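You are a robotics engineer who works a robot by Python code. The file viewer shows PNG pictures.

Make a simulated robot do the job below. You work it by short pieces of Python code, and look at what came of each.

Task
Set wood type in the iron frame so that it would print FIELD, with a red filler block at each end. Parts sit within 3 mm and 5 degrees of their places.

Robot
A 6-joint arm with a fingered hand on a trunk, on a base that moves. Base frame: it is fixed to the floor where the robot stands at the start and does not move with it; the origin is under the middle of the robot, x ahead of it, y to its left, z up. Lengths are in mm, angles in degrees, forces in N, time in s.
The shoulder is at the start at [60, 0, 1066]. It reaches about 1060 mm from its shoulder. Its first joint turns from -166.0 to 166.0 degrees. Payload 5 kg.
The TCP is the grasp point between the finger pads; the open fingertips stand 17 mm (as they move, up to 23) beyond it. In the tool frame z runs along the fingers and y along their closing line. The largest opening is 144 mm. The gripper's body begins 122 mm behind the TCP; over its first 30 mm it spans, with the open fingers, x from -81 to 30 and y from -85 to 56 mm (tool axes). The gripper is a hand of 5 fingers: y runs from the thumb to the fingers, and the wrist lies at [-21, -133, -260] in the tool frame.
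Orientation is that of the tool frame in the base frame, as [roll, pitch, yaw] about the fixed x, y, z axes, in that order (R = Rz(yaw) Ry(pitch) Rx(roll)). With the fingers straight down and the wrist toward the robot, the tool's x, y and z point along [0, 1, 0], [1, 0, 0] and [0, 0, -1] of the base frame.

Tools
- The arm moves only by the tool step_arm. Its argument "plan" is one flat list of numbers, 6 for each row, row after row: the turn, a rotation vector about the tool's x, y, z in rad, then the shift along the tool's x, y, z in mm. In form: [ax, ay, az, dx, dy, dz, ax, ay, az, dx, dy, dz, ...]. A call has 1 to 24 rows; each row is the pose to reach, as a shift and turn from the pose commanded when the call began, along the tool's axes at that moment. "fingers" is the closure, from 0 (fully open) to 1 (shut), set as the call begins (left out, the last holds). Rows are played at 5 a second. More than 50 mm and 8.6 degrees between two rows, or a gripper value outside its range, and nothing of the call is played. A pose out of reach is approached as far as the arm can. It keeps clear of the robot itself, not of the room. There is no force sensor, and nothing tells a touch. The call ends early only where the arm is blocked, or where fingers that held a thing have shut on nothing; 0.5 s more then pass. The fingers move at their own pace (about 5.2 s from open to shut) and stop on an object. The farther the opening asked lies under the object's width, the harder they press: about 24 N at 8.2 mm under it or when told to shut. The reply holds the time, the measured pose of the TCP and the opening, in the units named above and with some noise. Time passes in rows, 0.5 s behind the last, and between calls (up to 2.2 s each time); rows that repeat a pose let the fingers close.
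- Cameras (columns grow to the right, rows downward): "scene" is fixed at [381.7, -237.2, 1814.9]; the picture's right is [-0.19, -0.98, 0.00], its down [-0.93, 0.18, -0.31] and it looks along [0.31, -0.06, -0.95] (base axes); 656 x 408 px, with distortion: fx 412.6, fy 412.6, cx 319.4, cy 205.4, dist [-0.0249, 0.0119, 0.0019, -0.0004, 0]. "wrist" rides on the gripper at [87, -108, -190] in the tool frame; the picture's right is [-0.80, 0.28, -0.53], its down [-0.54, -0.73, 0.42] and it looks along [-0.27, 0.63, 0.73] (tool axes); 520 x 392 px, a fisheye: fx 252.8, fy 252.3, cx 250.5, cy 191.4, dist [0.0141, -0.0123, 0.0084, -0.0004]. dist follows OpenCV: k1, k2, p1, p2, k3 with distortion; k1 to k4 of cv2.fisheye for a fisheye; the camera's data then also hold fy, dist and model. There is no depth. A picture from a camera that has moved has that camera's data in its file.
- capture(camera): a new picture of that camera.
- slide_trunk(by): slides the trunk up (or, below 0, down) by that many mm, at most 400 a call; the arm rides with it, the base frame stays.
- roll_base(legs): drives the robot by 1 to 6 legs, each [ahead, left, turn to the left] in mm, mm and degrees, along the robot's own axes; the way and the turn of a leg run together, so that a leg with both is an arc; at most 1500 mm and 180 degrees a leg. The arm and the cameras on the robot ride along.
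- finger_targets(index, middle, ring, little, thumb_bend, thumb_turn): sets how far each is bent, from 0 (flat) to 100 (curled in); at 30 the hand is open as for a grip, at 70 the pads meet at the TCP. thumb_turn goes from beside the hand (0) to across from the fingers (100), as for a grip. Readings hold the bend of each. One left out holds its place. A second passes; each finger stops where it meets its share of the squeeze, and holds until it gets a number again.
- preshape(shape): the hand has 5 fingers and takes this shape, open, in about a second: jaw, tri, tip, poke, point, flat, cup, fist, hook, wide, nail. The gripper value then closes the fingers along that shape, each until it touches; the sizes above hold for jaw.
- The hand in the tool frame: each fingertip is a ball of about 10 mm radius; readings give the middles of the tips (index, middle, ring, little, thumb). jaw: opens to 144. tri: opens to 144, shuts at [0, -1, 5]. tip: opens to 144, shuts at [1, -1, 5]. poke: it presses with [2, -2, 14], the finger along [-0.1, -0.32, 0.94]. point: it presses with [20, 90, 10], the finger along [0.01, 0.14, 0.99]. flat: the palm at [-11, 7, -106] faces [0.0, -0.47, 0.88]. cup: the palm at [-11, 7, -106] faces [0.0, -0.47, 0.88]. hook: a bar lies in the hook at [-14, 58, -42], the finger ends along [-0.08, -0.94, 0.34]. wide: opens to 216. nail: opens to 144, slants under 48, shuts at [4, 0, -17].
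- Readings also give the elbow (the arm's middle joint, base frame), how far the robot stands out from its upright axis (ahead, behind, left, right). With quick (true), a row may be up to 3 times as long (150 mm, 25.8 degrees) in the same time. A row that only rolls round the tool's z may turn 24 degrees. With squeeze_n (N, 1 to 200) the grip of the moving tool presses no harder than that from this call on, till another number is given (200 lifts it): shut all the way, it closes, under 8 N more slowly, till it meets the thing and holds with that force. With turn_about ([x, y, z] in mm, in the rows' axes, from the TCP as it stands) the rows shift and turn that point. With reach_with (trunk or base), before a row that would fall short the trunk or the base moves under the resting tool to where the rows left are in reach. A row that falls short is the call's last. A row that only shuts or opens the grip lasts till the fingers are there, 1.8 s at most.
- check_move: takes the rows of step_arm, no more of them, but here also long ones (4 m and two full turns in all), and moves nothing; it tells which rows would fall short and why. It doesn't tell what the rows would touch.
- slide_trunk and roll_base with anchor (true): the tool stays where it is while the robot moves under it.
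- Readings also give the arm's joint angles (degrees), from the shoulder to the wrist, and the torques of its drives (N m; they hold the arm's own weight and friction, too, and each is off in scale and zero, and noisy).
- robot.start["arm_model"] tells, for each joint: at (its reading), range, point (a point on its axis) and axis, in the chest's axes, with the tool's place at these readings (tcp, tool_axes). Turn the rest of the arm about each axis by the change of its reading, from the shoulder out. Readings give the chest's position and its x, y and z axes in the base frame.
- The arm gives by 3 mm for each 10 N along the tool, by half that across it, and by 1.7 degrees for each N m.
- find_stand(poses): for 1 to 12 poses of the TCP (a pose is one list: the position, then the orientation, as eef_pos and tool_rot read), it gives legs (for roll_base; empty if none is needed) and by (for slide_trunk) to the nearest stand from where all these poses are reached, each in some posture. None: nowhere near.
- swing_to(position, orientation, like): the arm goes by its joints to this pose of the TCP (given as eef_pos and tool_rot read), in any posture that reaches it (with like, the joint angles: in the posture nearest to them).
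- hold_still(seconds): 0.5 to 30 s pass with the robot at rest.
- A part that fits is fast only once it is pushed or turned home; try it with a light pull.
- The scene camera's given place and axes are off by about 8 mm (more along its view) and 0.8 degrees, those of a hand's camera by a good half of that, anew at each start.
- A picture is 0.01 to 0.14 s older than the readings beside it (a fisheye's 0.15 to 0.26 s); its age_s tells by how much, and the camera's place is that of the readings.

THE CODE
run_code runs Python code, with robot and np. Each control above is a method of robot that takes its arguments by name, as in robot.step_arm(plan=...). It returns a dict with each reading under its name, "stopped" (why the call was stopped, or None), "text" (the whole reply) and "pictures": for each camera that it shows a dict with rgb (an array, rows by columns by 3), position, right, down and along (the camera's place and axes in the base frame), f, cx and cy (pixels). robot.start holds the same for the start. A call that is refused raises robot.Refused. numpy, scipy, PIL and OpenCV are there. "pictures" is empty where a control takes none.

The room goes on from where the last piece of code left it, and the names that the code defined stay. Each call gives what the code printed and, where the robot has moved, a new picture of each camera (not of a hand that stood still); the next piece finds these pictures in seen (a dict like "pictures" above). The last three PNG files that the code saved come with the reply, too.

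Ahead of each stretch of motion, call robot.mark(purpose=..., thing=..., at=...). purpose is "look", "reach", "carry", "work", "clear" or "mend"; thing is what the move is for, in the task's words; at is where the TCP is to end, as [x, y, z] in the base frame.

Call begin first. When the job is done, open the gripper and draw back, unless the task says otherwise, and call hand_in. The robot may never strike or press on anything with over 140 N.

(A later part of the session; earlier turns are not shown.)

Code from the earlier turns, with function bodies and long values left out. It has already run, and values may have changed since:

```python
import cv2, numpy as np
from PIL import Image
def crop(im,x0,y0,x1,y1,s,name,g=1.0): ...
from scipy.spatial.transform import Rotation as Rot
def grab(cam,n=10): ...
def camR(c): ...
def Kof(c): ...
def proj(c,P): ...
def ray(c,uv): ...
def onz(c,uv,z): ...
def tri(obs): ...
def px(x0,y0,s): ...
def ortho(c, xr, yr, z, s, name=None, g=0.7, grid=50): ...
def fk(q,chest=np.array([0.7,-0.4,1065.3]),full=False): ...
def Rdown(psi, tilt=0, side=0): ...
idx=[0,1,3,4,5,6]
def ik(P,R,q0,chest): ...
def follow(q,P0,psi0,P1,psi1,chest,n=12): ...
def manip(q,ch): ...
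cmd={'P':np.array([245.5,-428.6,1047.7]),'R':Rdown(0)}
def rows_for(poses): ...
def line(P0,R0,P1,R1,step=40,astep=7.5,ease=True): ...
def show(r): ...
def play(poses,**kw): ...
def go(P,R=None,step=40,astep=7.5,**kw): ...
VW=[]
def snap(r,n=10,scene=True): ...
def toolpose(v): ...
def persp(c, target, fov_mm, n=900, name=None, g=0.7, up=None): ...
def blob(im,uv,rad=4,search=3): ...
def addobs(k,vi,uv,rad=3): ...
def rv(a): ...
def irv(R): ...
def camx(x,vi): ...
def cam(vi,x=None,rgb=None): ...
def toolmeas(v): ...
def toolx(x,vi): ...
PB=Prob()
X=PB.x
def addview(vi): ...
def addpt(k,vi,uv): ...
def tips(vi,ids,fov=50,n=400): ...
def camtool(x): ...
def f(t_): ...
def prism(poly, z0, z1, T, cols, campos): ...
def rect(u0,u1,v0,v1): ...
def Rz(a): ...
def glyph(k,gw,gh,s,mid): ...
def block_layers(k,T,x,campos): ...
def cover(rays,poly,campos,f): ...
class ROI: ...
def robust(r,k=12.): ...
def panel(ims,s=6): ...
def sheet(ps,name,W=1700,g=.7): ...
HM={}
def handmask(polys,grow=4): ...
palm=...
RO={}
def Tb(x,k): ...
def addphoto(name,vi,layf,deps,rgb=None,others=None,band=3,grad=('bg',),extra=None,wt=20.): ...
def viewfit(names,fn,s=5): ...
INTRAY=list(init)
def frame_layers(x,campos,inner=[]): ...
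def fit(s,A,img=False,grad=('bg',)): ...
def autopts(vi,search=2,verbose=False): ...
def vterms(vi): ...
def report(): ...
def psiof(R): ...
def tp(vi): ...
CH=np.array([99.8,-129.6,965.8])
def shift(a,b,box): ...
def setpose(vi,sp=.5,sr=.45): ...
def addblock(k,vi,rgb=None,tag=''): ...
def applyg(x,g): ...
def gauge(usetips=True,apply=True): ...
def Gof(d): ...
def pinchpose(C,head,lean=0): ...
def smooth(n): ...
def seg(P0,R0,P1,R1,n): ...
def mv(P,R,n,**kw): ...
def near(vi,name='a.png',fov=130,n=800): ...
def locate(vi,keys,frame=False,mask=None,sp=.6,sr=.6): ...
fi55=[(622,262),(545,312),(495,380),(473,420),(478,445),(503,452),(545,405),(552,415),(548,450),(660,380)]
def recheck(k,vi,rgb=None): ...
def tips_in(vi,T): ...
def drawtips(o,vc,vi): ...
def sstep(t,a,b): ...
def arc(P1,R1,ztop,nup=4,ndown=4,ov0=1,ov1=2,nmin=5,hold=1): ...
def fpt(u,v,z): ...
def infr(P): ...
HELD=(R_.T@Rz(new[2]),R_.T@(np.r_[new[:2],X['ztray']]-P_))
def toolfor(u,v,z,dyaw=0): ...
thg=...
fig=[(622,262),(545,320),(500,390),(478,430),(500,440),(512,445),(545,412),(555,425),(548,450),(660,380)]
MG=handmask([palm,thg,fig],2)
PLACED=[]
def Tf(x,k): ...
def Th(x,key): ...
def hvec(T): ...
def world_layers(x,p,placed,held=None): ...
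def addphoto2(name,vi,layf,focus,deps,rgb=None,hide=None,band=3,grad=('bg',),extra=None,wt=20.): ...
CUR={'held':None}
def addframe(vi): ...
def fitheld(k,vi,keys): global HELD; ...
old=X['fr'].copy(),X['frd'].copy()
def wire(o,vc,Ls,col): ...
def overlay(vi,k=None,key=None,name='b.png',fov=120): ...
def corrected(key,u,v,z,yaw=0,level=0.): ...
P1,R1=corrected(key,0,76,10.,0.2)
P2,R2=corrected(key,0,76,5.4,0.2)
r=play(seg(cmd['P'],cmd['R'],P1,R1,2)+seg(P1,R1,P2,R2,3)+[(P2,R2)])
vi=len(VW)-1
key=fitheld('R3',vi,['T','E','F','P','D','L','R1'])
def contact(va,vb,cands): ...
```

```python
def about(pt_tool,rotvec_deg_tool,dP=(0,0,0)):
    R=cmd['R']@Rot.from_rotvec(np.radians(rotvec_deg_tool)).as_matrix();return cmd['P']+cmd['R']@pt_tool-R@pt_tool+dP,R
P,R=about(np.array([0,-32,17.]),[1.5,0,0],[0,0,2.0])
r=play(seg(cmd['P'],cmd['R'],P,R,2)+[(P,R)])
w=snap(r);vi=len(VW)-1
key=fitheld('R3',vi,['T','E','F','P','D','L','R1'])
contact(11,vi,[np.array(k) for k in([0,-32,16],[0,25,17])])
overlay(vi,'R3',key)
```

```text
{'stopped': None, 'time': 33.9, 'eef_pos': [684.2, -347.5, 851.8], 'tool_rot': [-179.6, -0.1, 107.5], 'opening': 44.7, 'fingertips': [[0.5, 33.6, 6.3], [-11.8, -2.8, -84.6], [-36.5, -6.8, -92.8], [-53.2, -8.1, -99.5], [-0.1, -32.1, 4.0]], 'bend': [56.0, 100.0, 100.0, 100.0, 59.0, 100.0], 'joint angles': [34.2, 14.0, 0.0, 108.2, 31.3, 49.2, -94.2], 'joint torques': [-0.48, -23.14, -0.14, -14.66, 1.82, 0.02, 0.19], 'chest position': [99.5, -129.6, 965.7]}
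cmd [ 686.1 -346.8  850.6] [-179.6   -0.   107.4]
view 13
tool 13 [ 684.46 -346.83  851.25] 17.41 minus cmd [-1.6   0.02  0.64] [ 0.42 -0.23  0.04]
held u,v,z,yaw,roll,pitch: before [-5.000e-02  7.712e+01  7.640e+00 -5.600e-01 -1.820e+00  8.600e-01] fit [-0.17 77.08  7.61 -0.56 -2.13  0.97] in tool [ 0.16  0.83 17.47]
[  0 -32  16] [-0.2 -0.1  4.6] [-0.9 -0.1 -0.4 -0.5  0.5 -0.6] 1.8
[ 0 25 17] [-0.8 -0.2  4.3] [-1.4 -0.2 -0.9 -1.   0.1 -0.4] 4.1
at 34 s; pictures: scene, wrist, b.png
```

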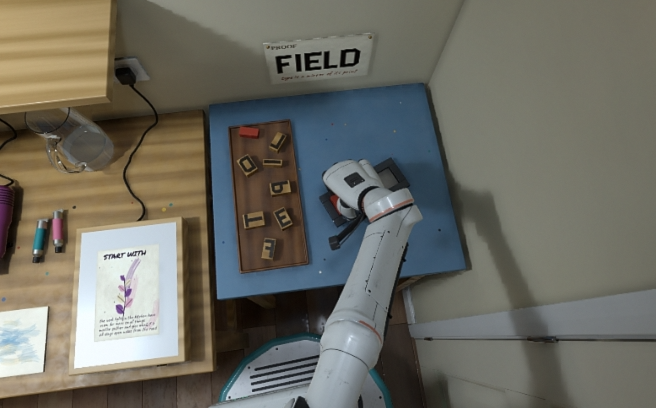

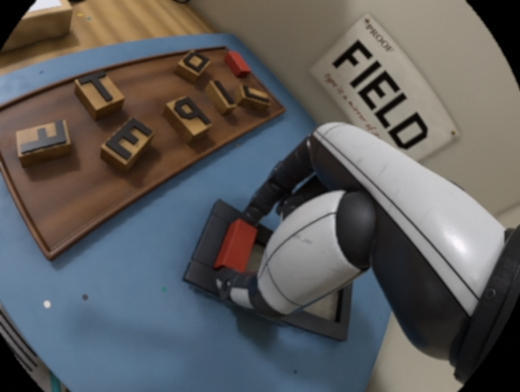

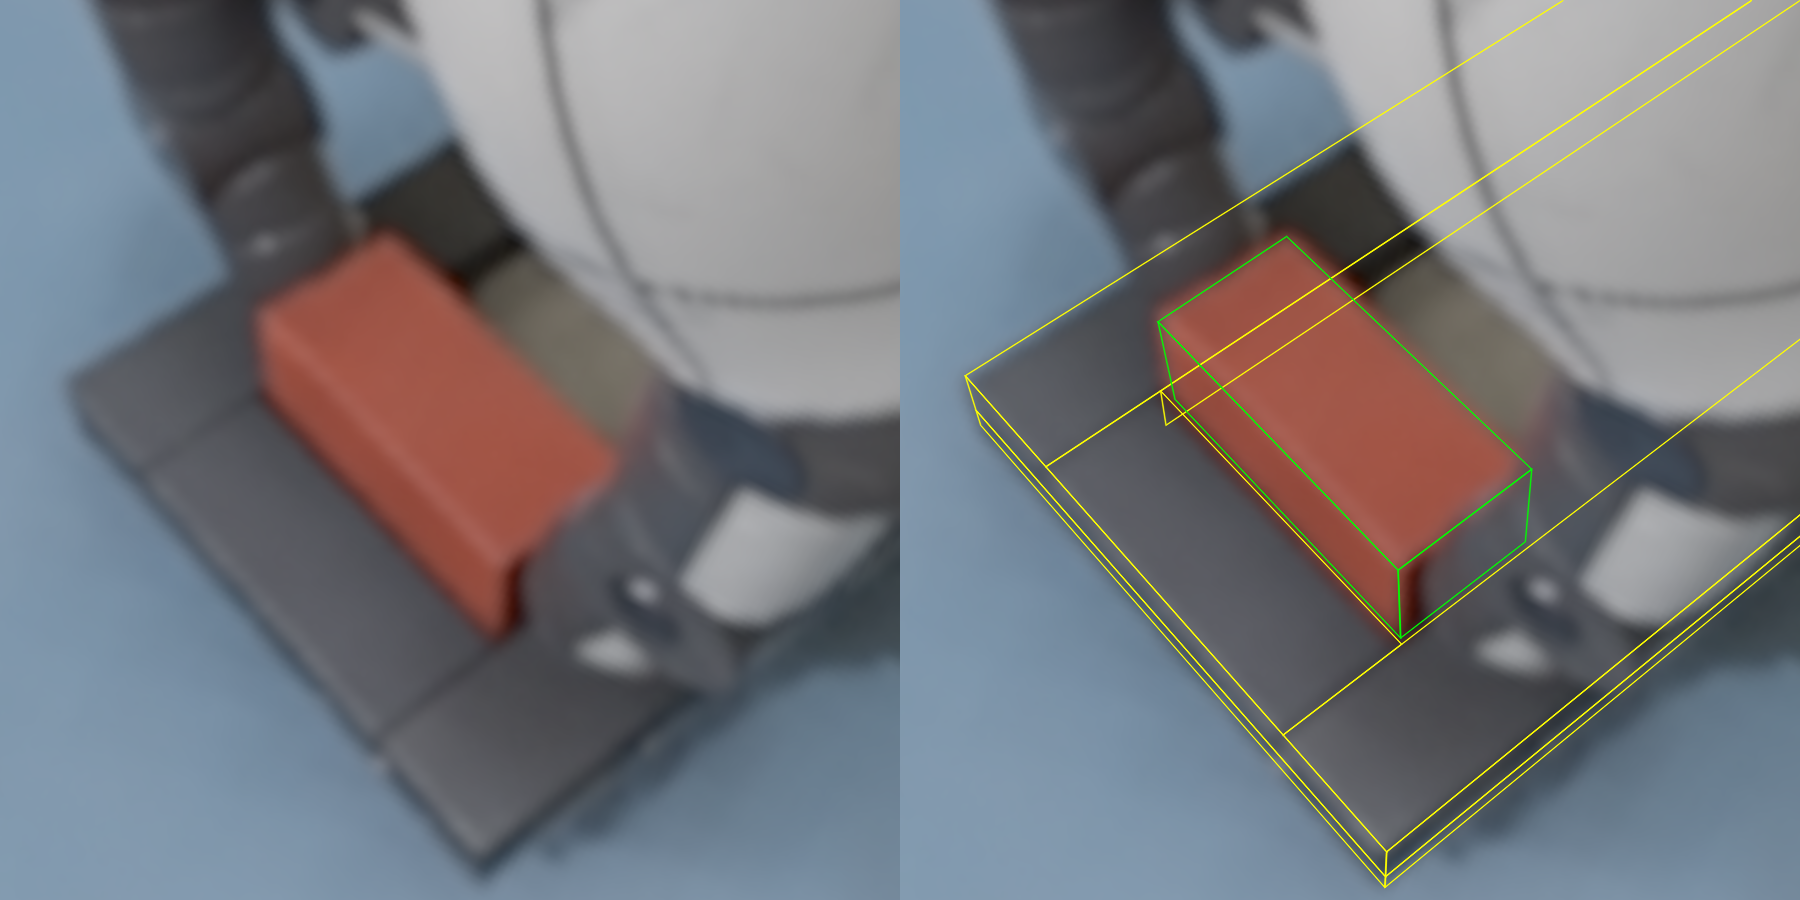

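```python
robot.mark(purpose='clear',thing='red filler block',at=(cmd['P']+[0,0,30]).round(1).tolist())
P=cmd['P']+[0,0,1.2];R=cmd['R']
r=play([(P-[0,0,.5],R),(P,R),(P,R)],fingers=0.61)
w=snap(r);vi=len(VW)-1
near(vi);
```

```text
{'stopped': None, 'time': 35.8, 'eef_pos': [685.8, -345.8, 852.0], 'tool_rot': [-179.7, -0.2, 107.5], 'opening': 56.3, 'fingertips': [[-0.3, 40.9, 6.0], [-11.8, -2.8, -84.6], [-36.5, -6.8, -92.8], [-53.2, -8.1, -99.5], [-1.1, -37.7, 5.0]], 'bend': [52.0, 100.0, 100.0, 100.0, 56.0, 100.0], 'joint angles': [34.1, 14.0, 0.0, 108.2, 31.4, 49.2, -94.2], 'joint torques': [-0.23, -23.74, -0.04, -15.68, 1.71, -0.09, 0.18], 'chest position': [99.6, -129.6, 965.7]}
cmd [ 686.1 -346.8  851.8] [-179.6   -0.   107.4]
view 14
at 36 s; pictures: scene, wrist, a.png
```

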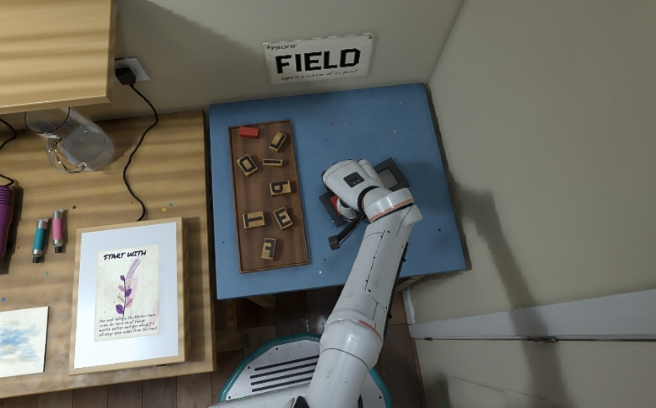

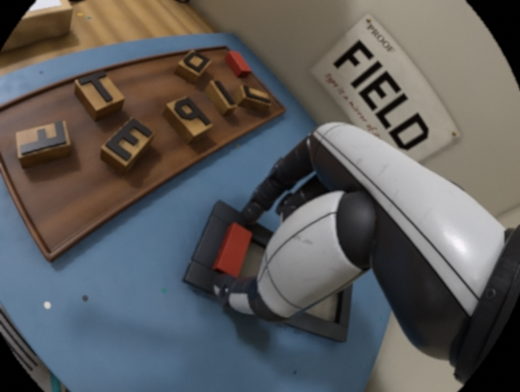

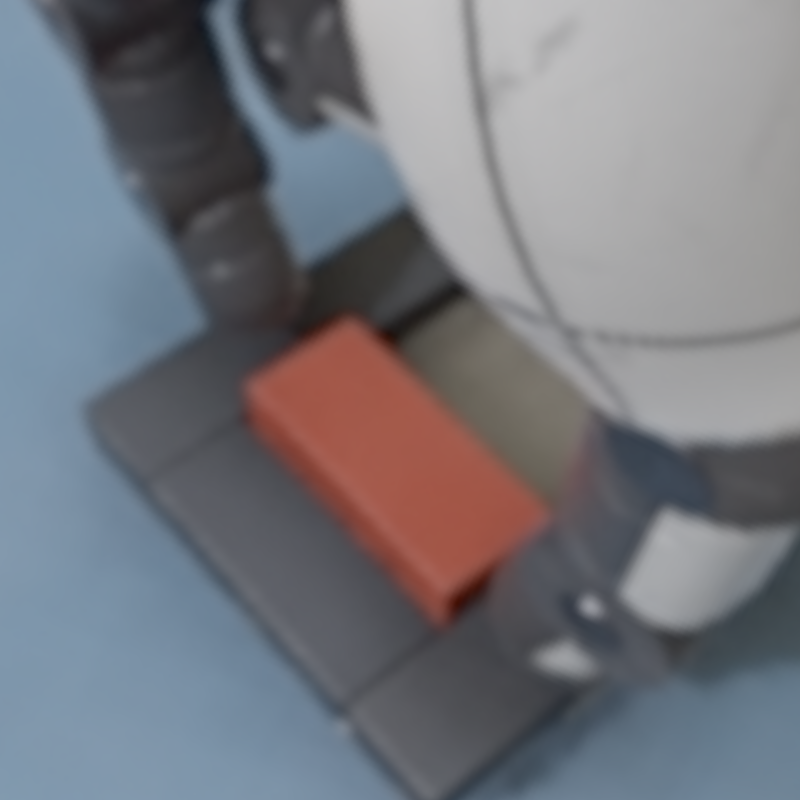

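```python
thr=[(745,400),(715,380),(660,382),(600,410),(550,455),(526,503),(515,548),(478,555),(450,548),(430,555),(424,585),(440,615),(500,635),(540,648),(575,640),(680,580),(740,530)]
MR=handmask([palm,thr,fi55],2)
def fitplaced(ks,vi,rgb=None,extra=None,keep=False):
    pl=list(PLACED);nm='pl_%s'%vi
    for rep in range(2):
        addphoto2(nm,vi,lambda x,p:world_layers(x,p,pl),lambda x,p:[block_layers(k,Tf(x,k),x,p)[0] for k in ks],['f'+k for k in ks]+list({'w'+k[0] for k in ks})+['dims','fr','frd'],rgb=rgb,extra=extra,grad=('floor','ft'),band=4)
        PB.solve([nm],lambda d:d in['f'+k for k in ks],verbose=False,it=4)
    if not keep: PB.terms.pop(nm)
    print({k:X['f'+k].round(2).tolist() for k in ks});return nm
PLACED.append('R3');X['fR3']=np.array([0,77.3,0.])
locate(14,['T','E','F','P','D','L','R1'],frame=True,mask=MR)
fitplaced(['R3'],14);overlay(14)
for k in INTRAY: recheck(k,14)
G=Gof([.6,68,0]);MID=np.array([0,1.4,6.3])
def gripat(k,h=16.,dz=0,lean=0,flip=0):
    b_=X['b'+k];return pinchpose([b_[0]+.5,b_[1],X['ztray'][0]+h+dz],b_[2]+flip,lean)
P,R=gripat('D',dz=22)
robot.mark(purpose='reach',thing='wood type D',at=gripat('D')[0].round(1).tolist())
r=play(arc(P,R,882,nup=3,ndown=3,hold=0))
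w=snap(r);vi=len(VW)-1
locate(vi,['T','E','R1','P'],mask=MR,frame=False)
new=recheck('D',vi)
print(tips_in(vi,Tb(X,'D')))
o,vc=near(vi,None);drawtips(o,vc,vi);Image.fromarray(o).save('a.png')
```

```text
tool 14 [ 685.14 -346.05  851.66] 17.46 minus cmd [-0.92  0.8  -0.15] [0.24 0.01 0.09]
{'R3': [-0.73, 78.66, -0.85]}
R1 moved [ 0.01 -0.25 -0.91]
L moved [-0.26 -0.11 -0.41]
D moved [-0.28  0.09  0.62]
I moved [-0.42 -0.05 -0.09]
P moved [-0.    0.26  0.12]
T moved [ 0.26  0.06 -0.25]
E moved [-0.05  0.1  -0.15]
F moved [-0.16 -0.3   0.33]
{'stopped': None, 'time': 38.7, 'eef_pos': [834.9, -136.9, 870.5], 'tool_rot': [-179.8, 0.1, 112.4], 'opening': 54.6, 'fingertips': [[-0.5, 37.9, 6.6], [-11.5, -5.4, -68.1], [-34.8, -9.8, -77.1], [-51.8, -11.6, -87.7], [0.0, -39.7, 5.2]], 'bend': [54.0, 93.0, 95.0, 96.0, 55.0, 100.0], 'joint angles': [7.8, 23.5, 0.0, 92.1, 20.8, 41.2, -62.3], 'joint torques': [0.23, -30.56, 0.02, -17.46, 1.45, -1.17, 0.21], 'chest position': [100.5, -129.7, 964.6]}
cmd [ 835.  -137.1  870.4] [180.    0.  112.7]
view 15
tool 15 [ 833.73 -136.16  870.01] 22.48 minus cmd [-1.26  0.91 -0.43] [-0.34  0.43 -0.18]
D moved [0.13 0.03 0.34]
[[36.1, 0.2, 36.9], [-41.5, 1.6, 39.0]]
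at 39 s; pictures: scene, wrist, b.png, a.png
```

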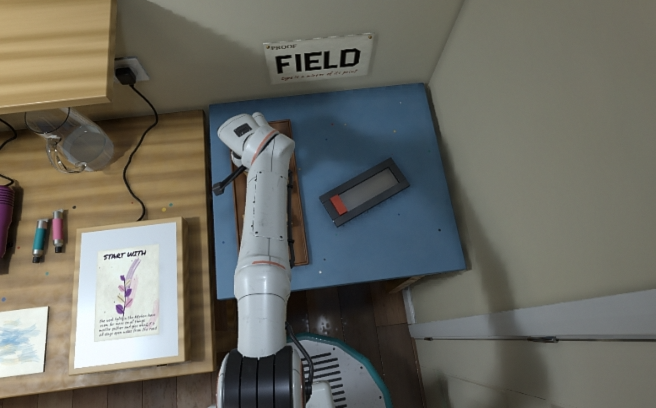

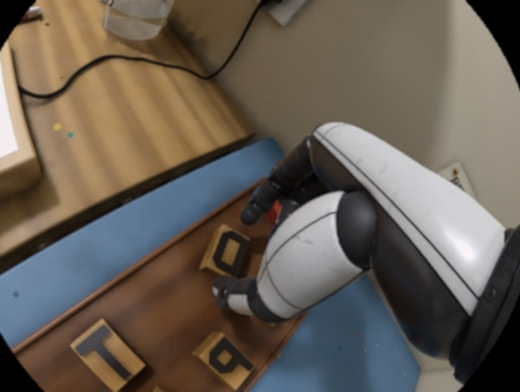

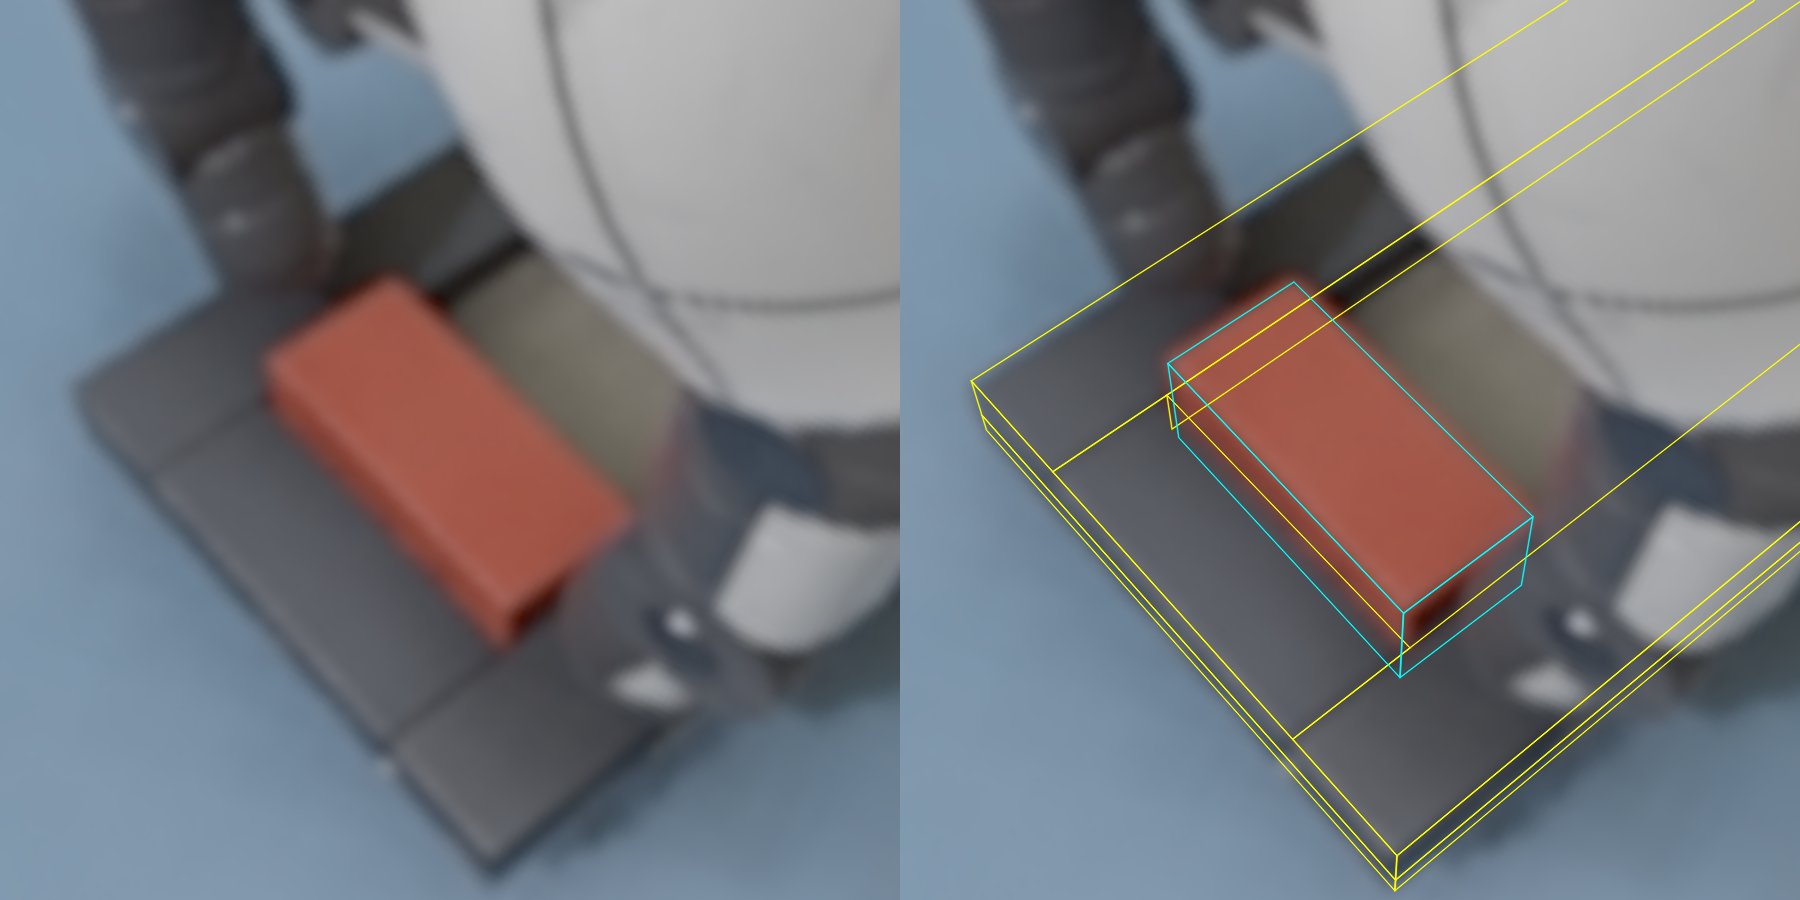

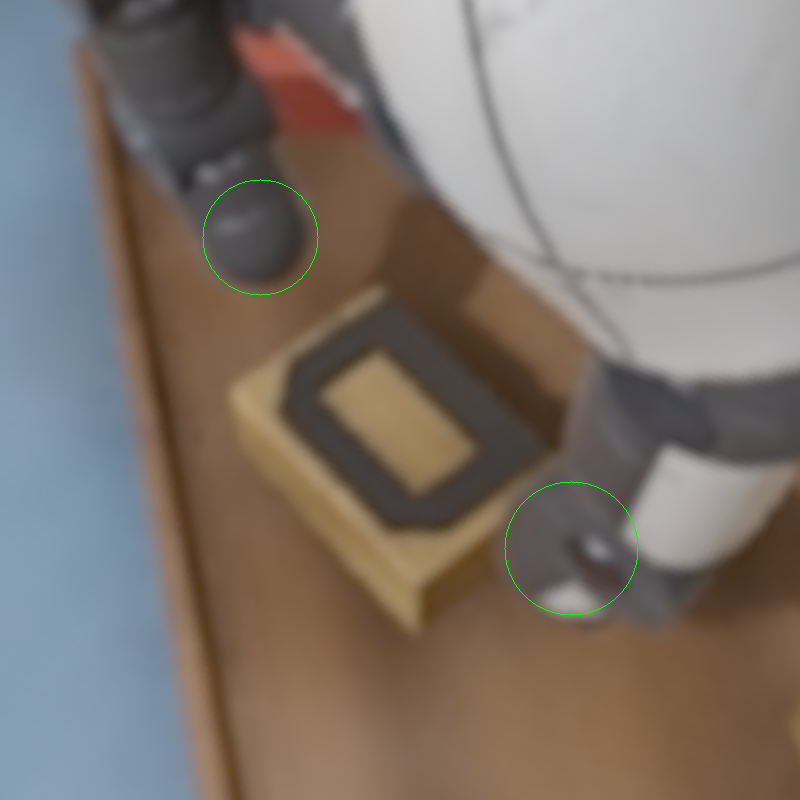

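```python
def descend_close(k,vi,new,ztcp=22.3,keys=(),n=5,vshift=0.):
    global HELD
    T=(Rz(new[2]),np.r_[new[:2],X['ztray']]);ti,th=np.array(tips_in(vi,T));m=(ti+th)/2
    Pt,Rt=toolx(X,vi);zc=(Pt+Rt@MID)[2]-X['ztray'][0]
    d=T[0]@[-m[0]-.4,-m[1]+vshift,0];d[2]=(ztcp-6.3)-zc
    P=cmd['P']+d;R=cmd['R'];P0=cmd['P']
    ps=[(P0+d*[sstep(t,0,n-2),sstep(t,0,n-2),sstep(t,0,n)],R) for t in range(1,n+1)]
    r=play(ps)
    r=play([(P,R)],fingers=1.0,squeeze_n=8)
    snap(r,scene=False);vj=len(VW)-1
    locate(vj,list(keys),mask=MG)
    nw=recheck(k,vj);T=(Rz(nw[2]),np.r_[nw[:2],X['ztray']]);print(tips_in(vj,T))
    P_,R_=toolx(X,vj);HELD=(R_.T@T[0],R_.T@(T[1]-P_));print(HELD[1].round(2))
    o,vc=near(vj,None);drawtips(o,vc,vj);wire(o,vc,block_layers(k,T,X,vc['position'])[:1],(0,255,255));Image.fromarray(o).save('a.png')
descend_close('D',15,new,keys=['T','P'])
```

```text
{'stopped': None, 'time': 40.0, 'eef_pos': [835.7, -136.4, 847.5], 'tool_rot': [-179.8, 0.0, 112.4], 'opening': 54.6, 'fingertips': [[-0.5, 37.9, 6.6], [-11.5, -5.4, -68.1], [-34.8, -9.8, -77.1], [-51.8, -11.6, -87.7], [0.0, -39.7, 5.2]], 'bend': [54.0, 93.0, 95.0, 96.0, 55.0, 100.0], 'joint angles': [7.7, 25.2, 0.0, 92.9, 23.4, 38.8, -63.9], 'joint torques': [-0.43, -31.07, -0.27, -17.17, 1.46, -1.06, 0.29], 'chest position': [100.6, -129.7, 964.6]}
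cmd [ 837.6 -137.   848.9] [180.    0.  112.7]
{'stopped': None, 'time': 41.3, 'eef_pos': [835.9, -136.3, 847.9], 'tool_rot': [-179.8, 0.1, 112.4], 'opening': 44.9, 'fingertips': [[-0.3, 32.7, 5.4], [-11.7, -4.6, -77.2], [-36.0, -10.2, -87.3], [-51.1, -9.9, -96.3], [-0.1, -34.6, 4.3]], 'bend': [57.0, 98.0, 99.0, 100.0, 58.0, 100.0], 'joint angles': [7.7, 25.2, 0.0, 92.9, 23.4, 38.8, -63.9], 'joint torques': [-0.28, -30.46, -0.08, -17.65, 1.35, -0.96, 0.26], 'chest position': [100.6, -129.7, 964.6]}
cmd [ 837.6 -137.   848.9] [180.    0.  112.7]
view 16
tool 16 [ 836.02 -136.17  848.11] 22.44 minus cmd [-1.55  0.82 -0.77] [-0.27  0.29 -0.22]
D moved [-0.16 -0.11  0.04]
[[33.2, -0.5, 16.4], [-34.1, 0.6, 17.9]]
[-0.23 -0.41 21.97]
at 41 s; pictures: scene, wrist, a.png
```

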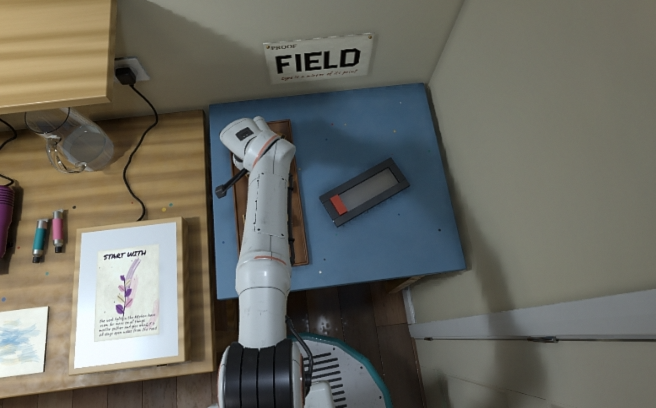

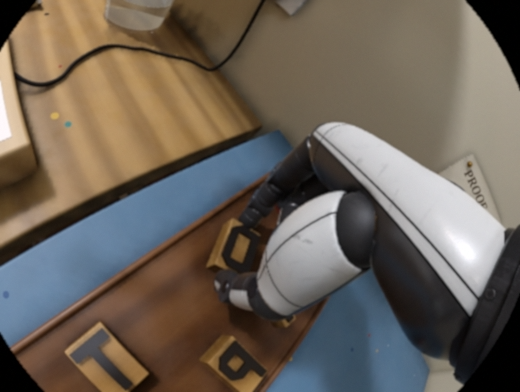

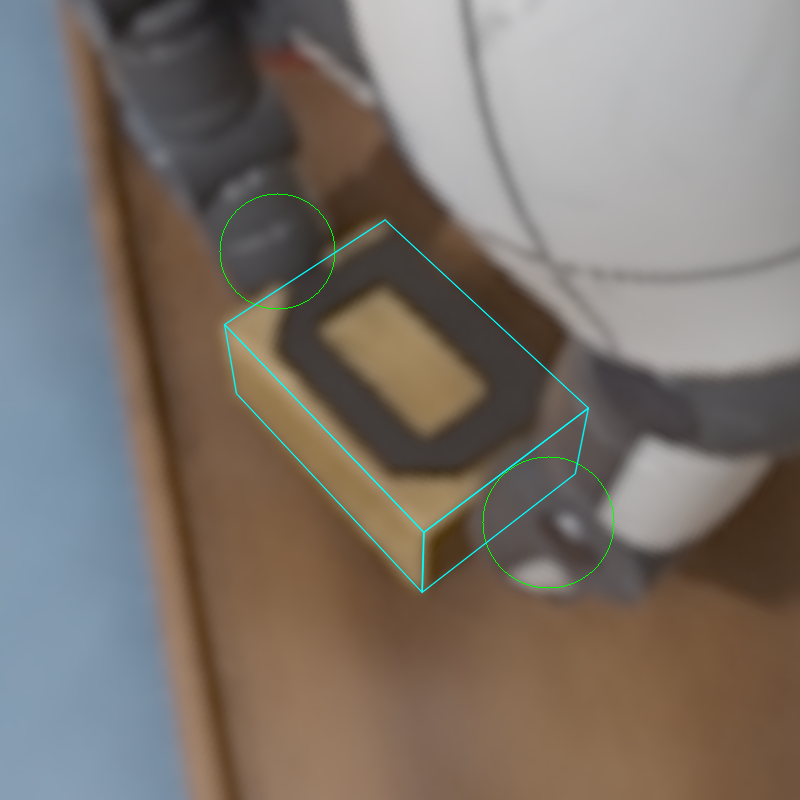

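```python
nm=fitplaced(['R3'],'S',rgb=VW[15]['scene']['rgb'])
def carry(k,v,thing,z=13.,ztop=888,vend=None):
    P,R=toolfor(0.8,v,X['frd'][4]+z)
    robot.mark(purpose='carry',thing=thing,at=toolfor(0,v+2 if vend is None else vend,X['frd'][4]+4)[0].round(1).tolist())
    ps=arc(P,R,ztop);print(len(ps))
    while len(ps)>24: 
        m=len(ps)//2;play(ps[:m]);ps=ps[m:]
    r=play(ps)
    INTRAY.remove(k);snap(r);vi=len(VW)-1
    key=fitheld(k,vi,INTRAY);overlay(vi,k,key);return key
key=carry('D',48,'wood type D')
```

```text
{'R3': [-0.58, 78.74, -0.58]}
16
{'stopped': None, 'time': 44.8, 'eef_pos': [694.6, -374.1, 860.9], 'tool_rot': [-179.3, 0.1, 108.4], 'opening': 44.9, 'fingertips': [[-0.3, 32.7, 5.4], [-11.4, -3.2, -83.2], [-35.1, -5.5, -92.7], [-52.2, -8.1, -100.7], [-0.1, -34.6, 4.3]], 'bend': [57.0, 100.0, 100.0, 100.0, 58.0, 100.0], 'joint angles': [36.0, 17.0, 0.0, 102.5, 28.1, 53.3, -95.0], 'joint torques': [-0.2, -27.0, -0.27, -16.34, 2.05, 0.03, 0.23], 'chest position': [100.0, -129.8, 964.9]}
cmd [ 696.  -373.1  861.1] [-1.796e+02  1.000e-01  1.083e+02]
view 17
tool 17 [ 695.14 -373.05  861.28] 18.52 minus cmd [-0.86 -0.    0.14] [0.23 0.32 0.26]
held u,v,z,yaw,roll,pitch: before [-0.1  48.4  13.14  0.26  0.33  0.22] fit [ 0.05 48.47 13.29  0.46  0.62 -0.73] in tool [-0.16 -0.27 21.82]
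at 45 s; pictures: scene, wrist, b.png
```

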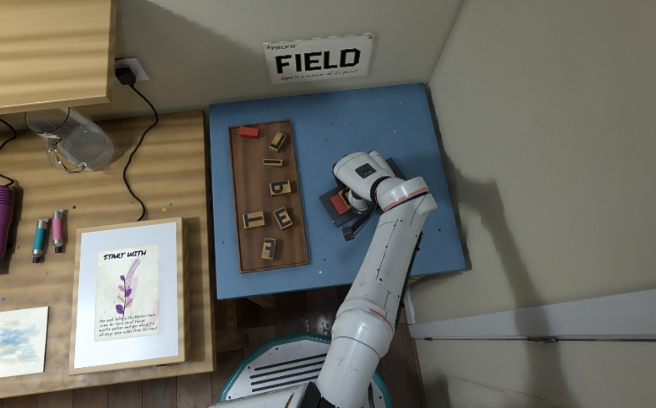

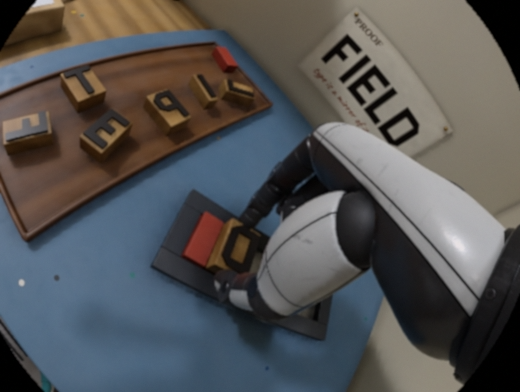

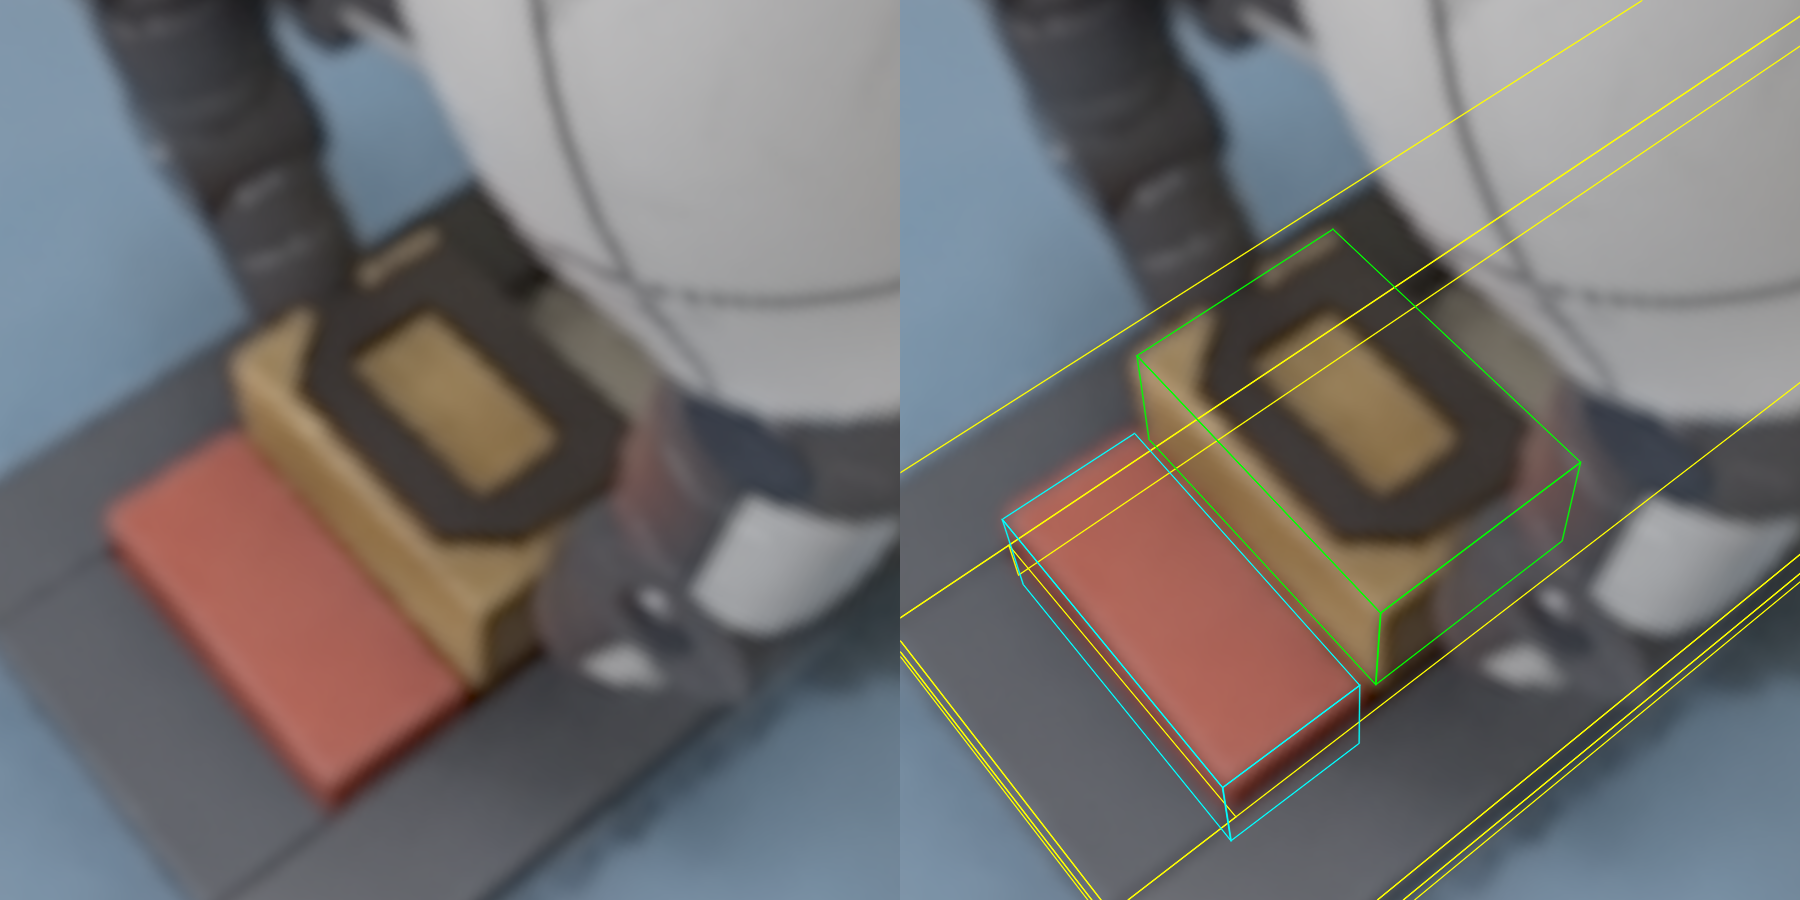

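```python
def lower(k,key,v0,v1,u=-0.1,yaw=0.,clear=0.7):
    z=X['frd'][3]-X['frd'][4]-(HELD[1][2]-16.8)+clear;print('z',z)
    va=len(VW)-1;P0,R0=cmd['P'],cmd['R']
    P1,R1=corrected(key,u,v0,z,yaw);P2,_=corrected(key,u,v1,z,yaw);rvv=Rot.from_matrix(R0.T@R1).as_rotvec()
    ps=[(P0+(P1-P0)*[sstep(t,0,2),sstep(t,0,2),sstep(t,0,5)]+(P2-P1)*sstep(t,4,7),R0@Rot.from_rotvec(rvv*sstep(t,0,2)).as_matrix()) for t in range(1,8)]
    r=play(ps);snap(r);vi=len(VW)-1
    key=fitheld(k,vi,INTRAY);contact(va,vi,[np.array(q_) for q_ in([0,-32,16],[0,25,20])]);overlay(vi,k,key);return key
key=lower('D',key,48.7,50.7,yaw=-0.1)
```

```text
z 4.3221499117756546
{'stopped': None, 'time': 46.6, 'eef_pos': [694.3, -371.8, 853.2], 'tool_rot': [-179.6, 0.3, 108.0], 'opening': 44.3, 'fingertips': [[-0.3, 32.7, 5.4], [-11.4, -3.2, -83.2], [-35.1, -5.5, -92.7], [-52.2, -8.1, -100.7], [-0.7, -34.0, 4.7]], 'bend': [57.0, 100.0, 100.0, 100.0, 58.0, 100.0], 'joint angles': [35.8, 17.0, 0.0, 104.1, 30.2, 51.3, -95.7], 'joint torques': [-0.63, -26.91, -0.23, -16.2, 1.95, 0.12, 0.33], 'chest position': [100.0, -129.8, 964.9]}
cmd [ 695.1 -371.   852.2] [-1.796e+02  1.000e-01  1.077e+02]
view 18
tool 18 [ 694.7  -371.3   851.54] 18.04 minus cmd [-0.43 -0.29 -0.63] [ 0.08 -0.03  0.34]
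held u,v,z,yaw,roll,pitch: before [ 3.200e-01  5.018e+01  3.550e+00 -2.000e-02  3.600e-01 -1.010e+00] fit [ 0.36 50.31  3.63 -0.33  0.73 -1.21] in tool [-0.03 -0.22 21.73]
[  0 -32  16] [ 0.6 -0.5 -0.1] [ 1.1 -0.1  0.6  1.   1.2 -1.6] 6.7
[ 0 25 20] [ 0.4 -0.5  0.1] [ 0.8  0.1  0.5  1.1  0.9 -2.7] 10.1
at 47 s; pictures: scene, wrist, b.png
```

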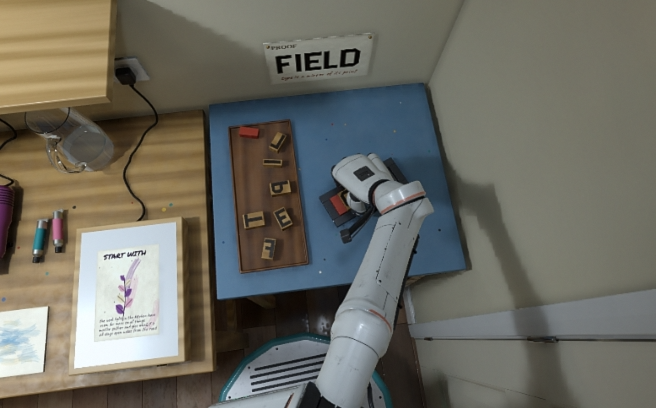

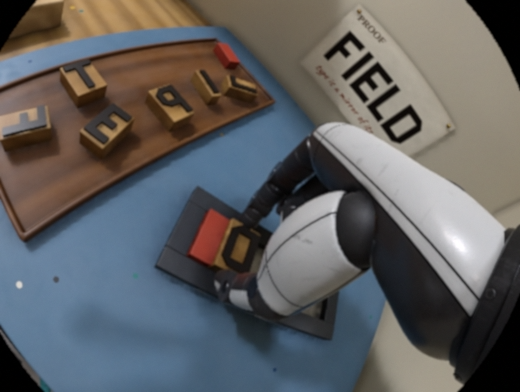

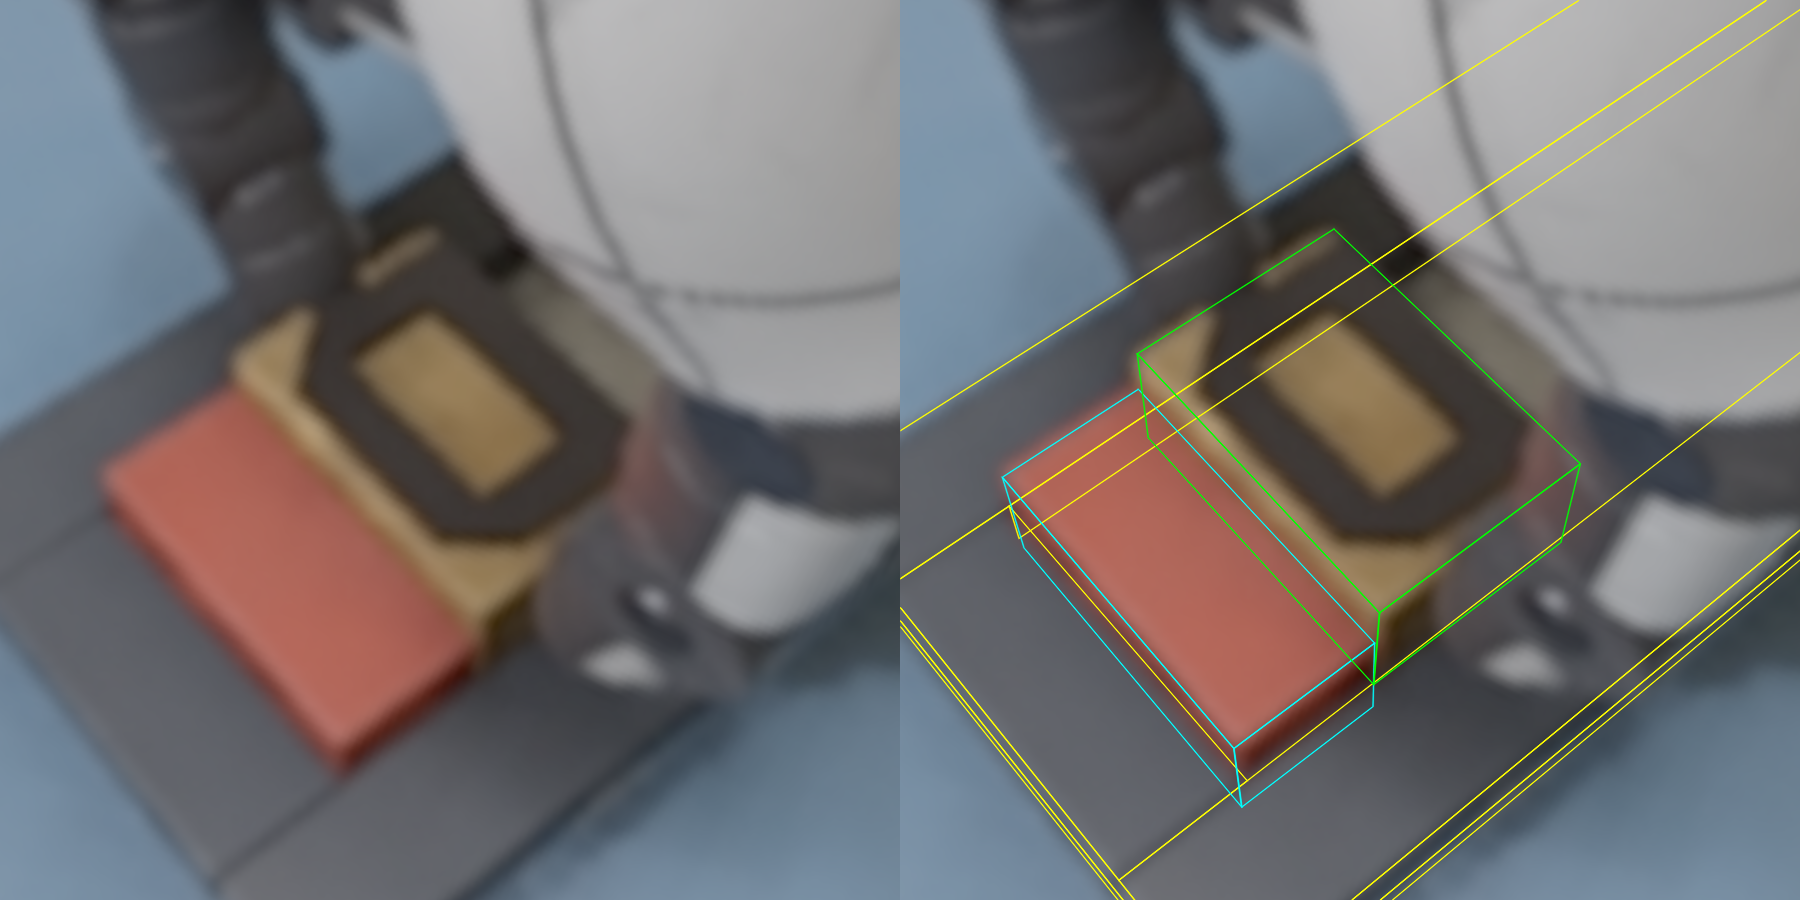

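```python
def release(k,key,thing):
    robot.mark(purpose='clear',thing=thing,at=(cmd['P']+[0,0,30]).round(1).tolist())
    P=cmd['P'];R=cmd['R']
    r=play([(P+[0,0,.4],R),(P+[0,0,1.],R)],fingers=0.60)
    snap(r,scene=False);vi=len(VW)-1
    PLACED.append(k);X['f'+k]=X[key][[0,1,3]].copy()
    locate(vi,INTRAY,frame=True,mask=MR);fitplaced(PLACED,vi);overlay(vi)
    for j in INTRAY:
        try: recheck(j,vi)
        except Exception: pass
def approach(k,thing,keys,flip=0,lean=0,ztop=882,dz=22):
    P,R=gripat(k,dz=dz,flip=flip,lean=lean)
    robot.mark(purpose='reach',thing=thing,at=gripat(k,flip=flip,lean=lean)[0].round(1).tolist())
    r=play(arc(P,R,ztop,nup=3,ndown=3,hold=0))
    return lookat(r,k,keys)
def lookat(r,k,keys):
    snap(r);vi=len(VW)-1
    locate(vi,keys,mask=MR,frame=False)
    new=recheck(k,vi);T=(Rz(new[2]),np.r_[new[:2],X['ztray']])
    print(tips_in(vi,T))
    o,vc=near(vi,None);drawtips(o,vc,vi);wire(o,vc,block_layers(k,T,X,vc['position'])[:1],(0,255,255));Image.fromarray(o).save('a.png')
    return vi,new
MID=np.array([0,0,6.3])
release('D',key,'wood type D')
vi,new=approach('L','wood type L',['T','P','I','R1'])
```

```text
{'stopped': None, 'time': 48.3, 'eef_pos': [694.3, -371.9, 853.3], 'tool_rot': [-179.6, 0.3, 108.0], 'opening': 56.8, 'fingertips': [[0.1, 38.7, 6.5], [-13.7, -5.0, -67.3], [-34.6, -10.3, -78.6], [-52.0, -10.8, -89.5], [0.6, -40.3, 4.0]], 'bend': [53.0, 93.0, 95.0, 97.0, 54.0, 100.0], 'joint angles': [35.8, 17.0, 0.0, 104.0, 30.2, 51.3, -95.7], 'joint torques': [-0.41, -26.62, -0.29, -16.32, 1.95, 0.1, 0.27], 'chest position': [100.0, -129.8, 964.9]}
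cmd [ 695.1 -371.   853.2] [-1.796e+02  1.000e-01  1.077e+02]
view 19
tool 19 [ 694.53 -370.72  851.72] 18.0 minus cmd [-0.6   0.28 -1.45] [ 0.04 -0.01  0.3 ]
{'R3': [-0.51, 78.61, 0.63], 'D': [-0.68, 50.32, -1.4]}
R1 moved [-0.15 -0.1  -0.37]
L moved [-0.22  0.02 -0.69]
I moved [-0.39  0.01 -0.7 ]
P moved [0.08 0.28 0.22]
T moved [ 0.26  0.12 -0.53]
E moved [-0.01 -0.02  0.17]
F moved [-0.17 -0.46  0.85]
{'stopped': None, 'time': 51.5, 'eef_pos': [884.9, -225.0, 871.7], 'tool_rot': [-179.9, 0.2, 50.7], 'opening': 57.0, 'fingertips': [[0.1, 38.7, 6.5], [-13.7, -5.0, -67.3], [-35.2, -9.8, -78.0], [-51.1, -11.9, -87.4], [0.6, -40.3, 4.0]], 'bend': [53.0, 93.0, 95.0, 96.0, 54.0, 100.0], 'joint angles': [2.4, 30.9, 0.0, 81.1, -45.5, 48.8, 43.6], 'joint torques': [-0.22, -33.71, 0.06, -17.8, -1.13, -1.76, 0.28], 'chest position': [100.2, -129.6, 964.3]}
cmd [ 886.4 -224.6  870.4] [180.    0.   50.7]
view 20
T not seen
T not seen
tool 20 [ 884.35 -224.89  870.57] -39.42 minus cmd [-2.06 -0.26  0.13] [-0.2   0.29 -0.15]
L moved [-0.06 -0.55  0.32]
[[37.3, -1.3, 37.9], [-41.7, 0.6, 40.5]]
at 52 s; pictures: scene, wrist, b.png, a.png
```

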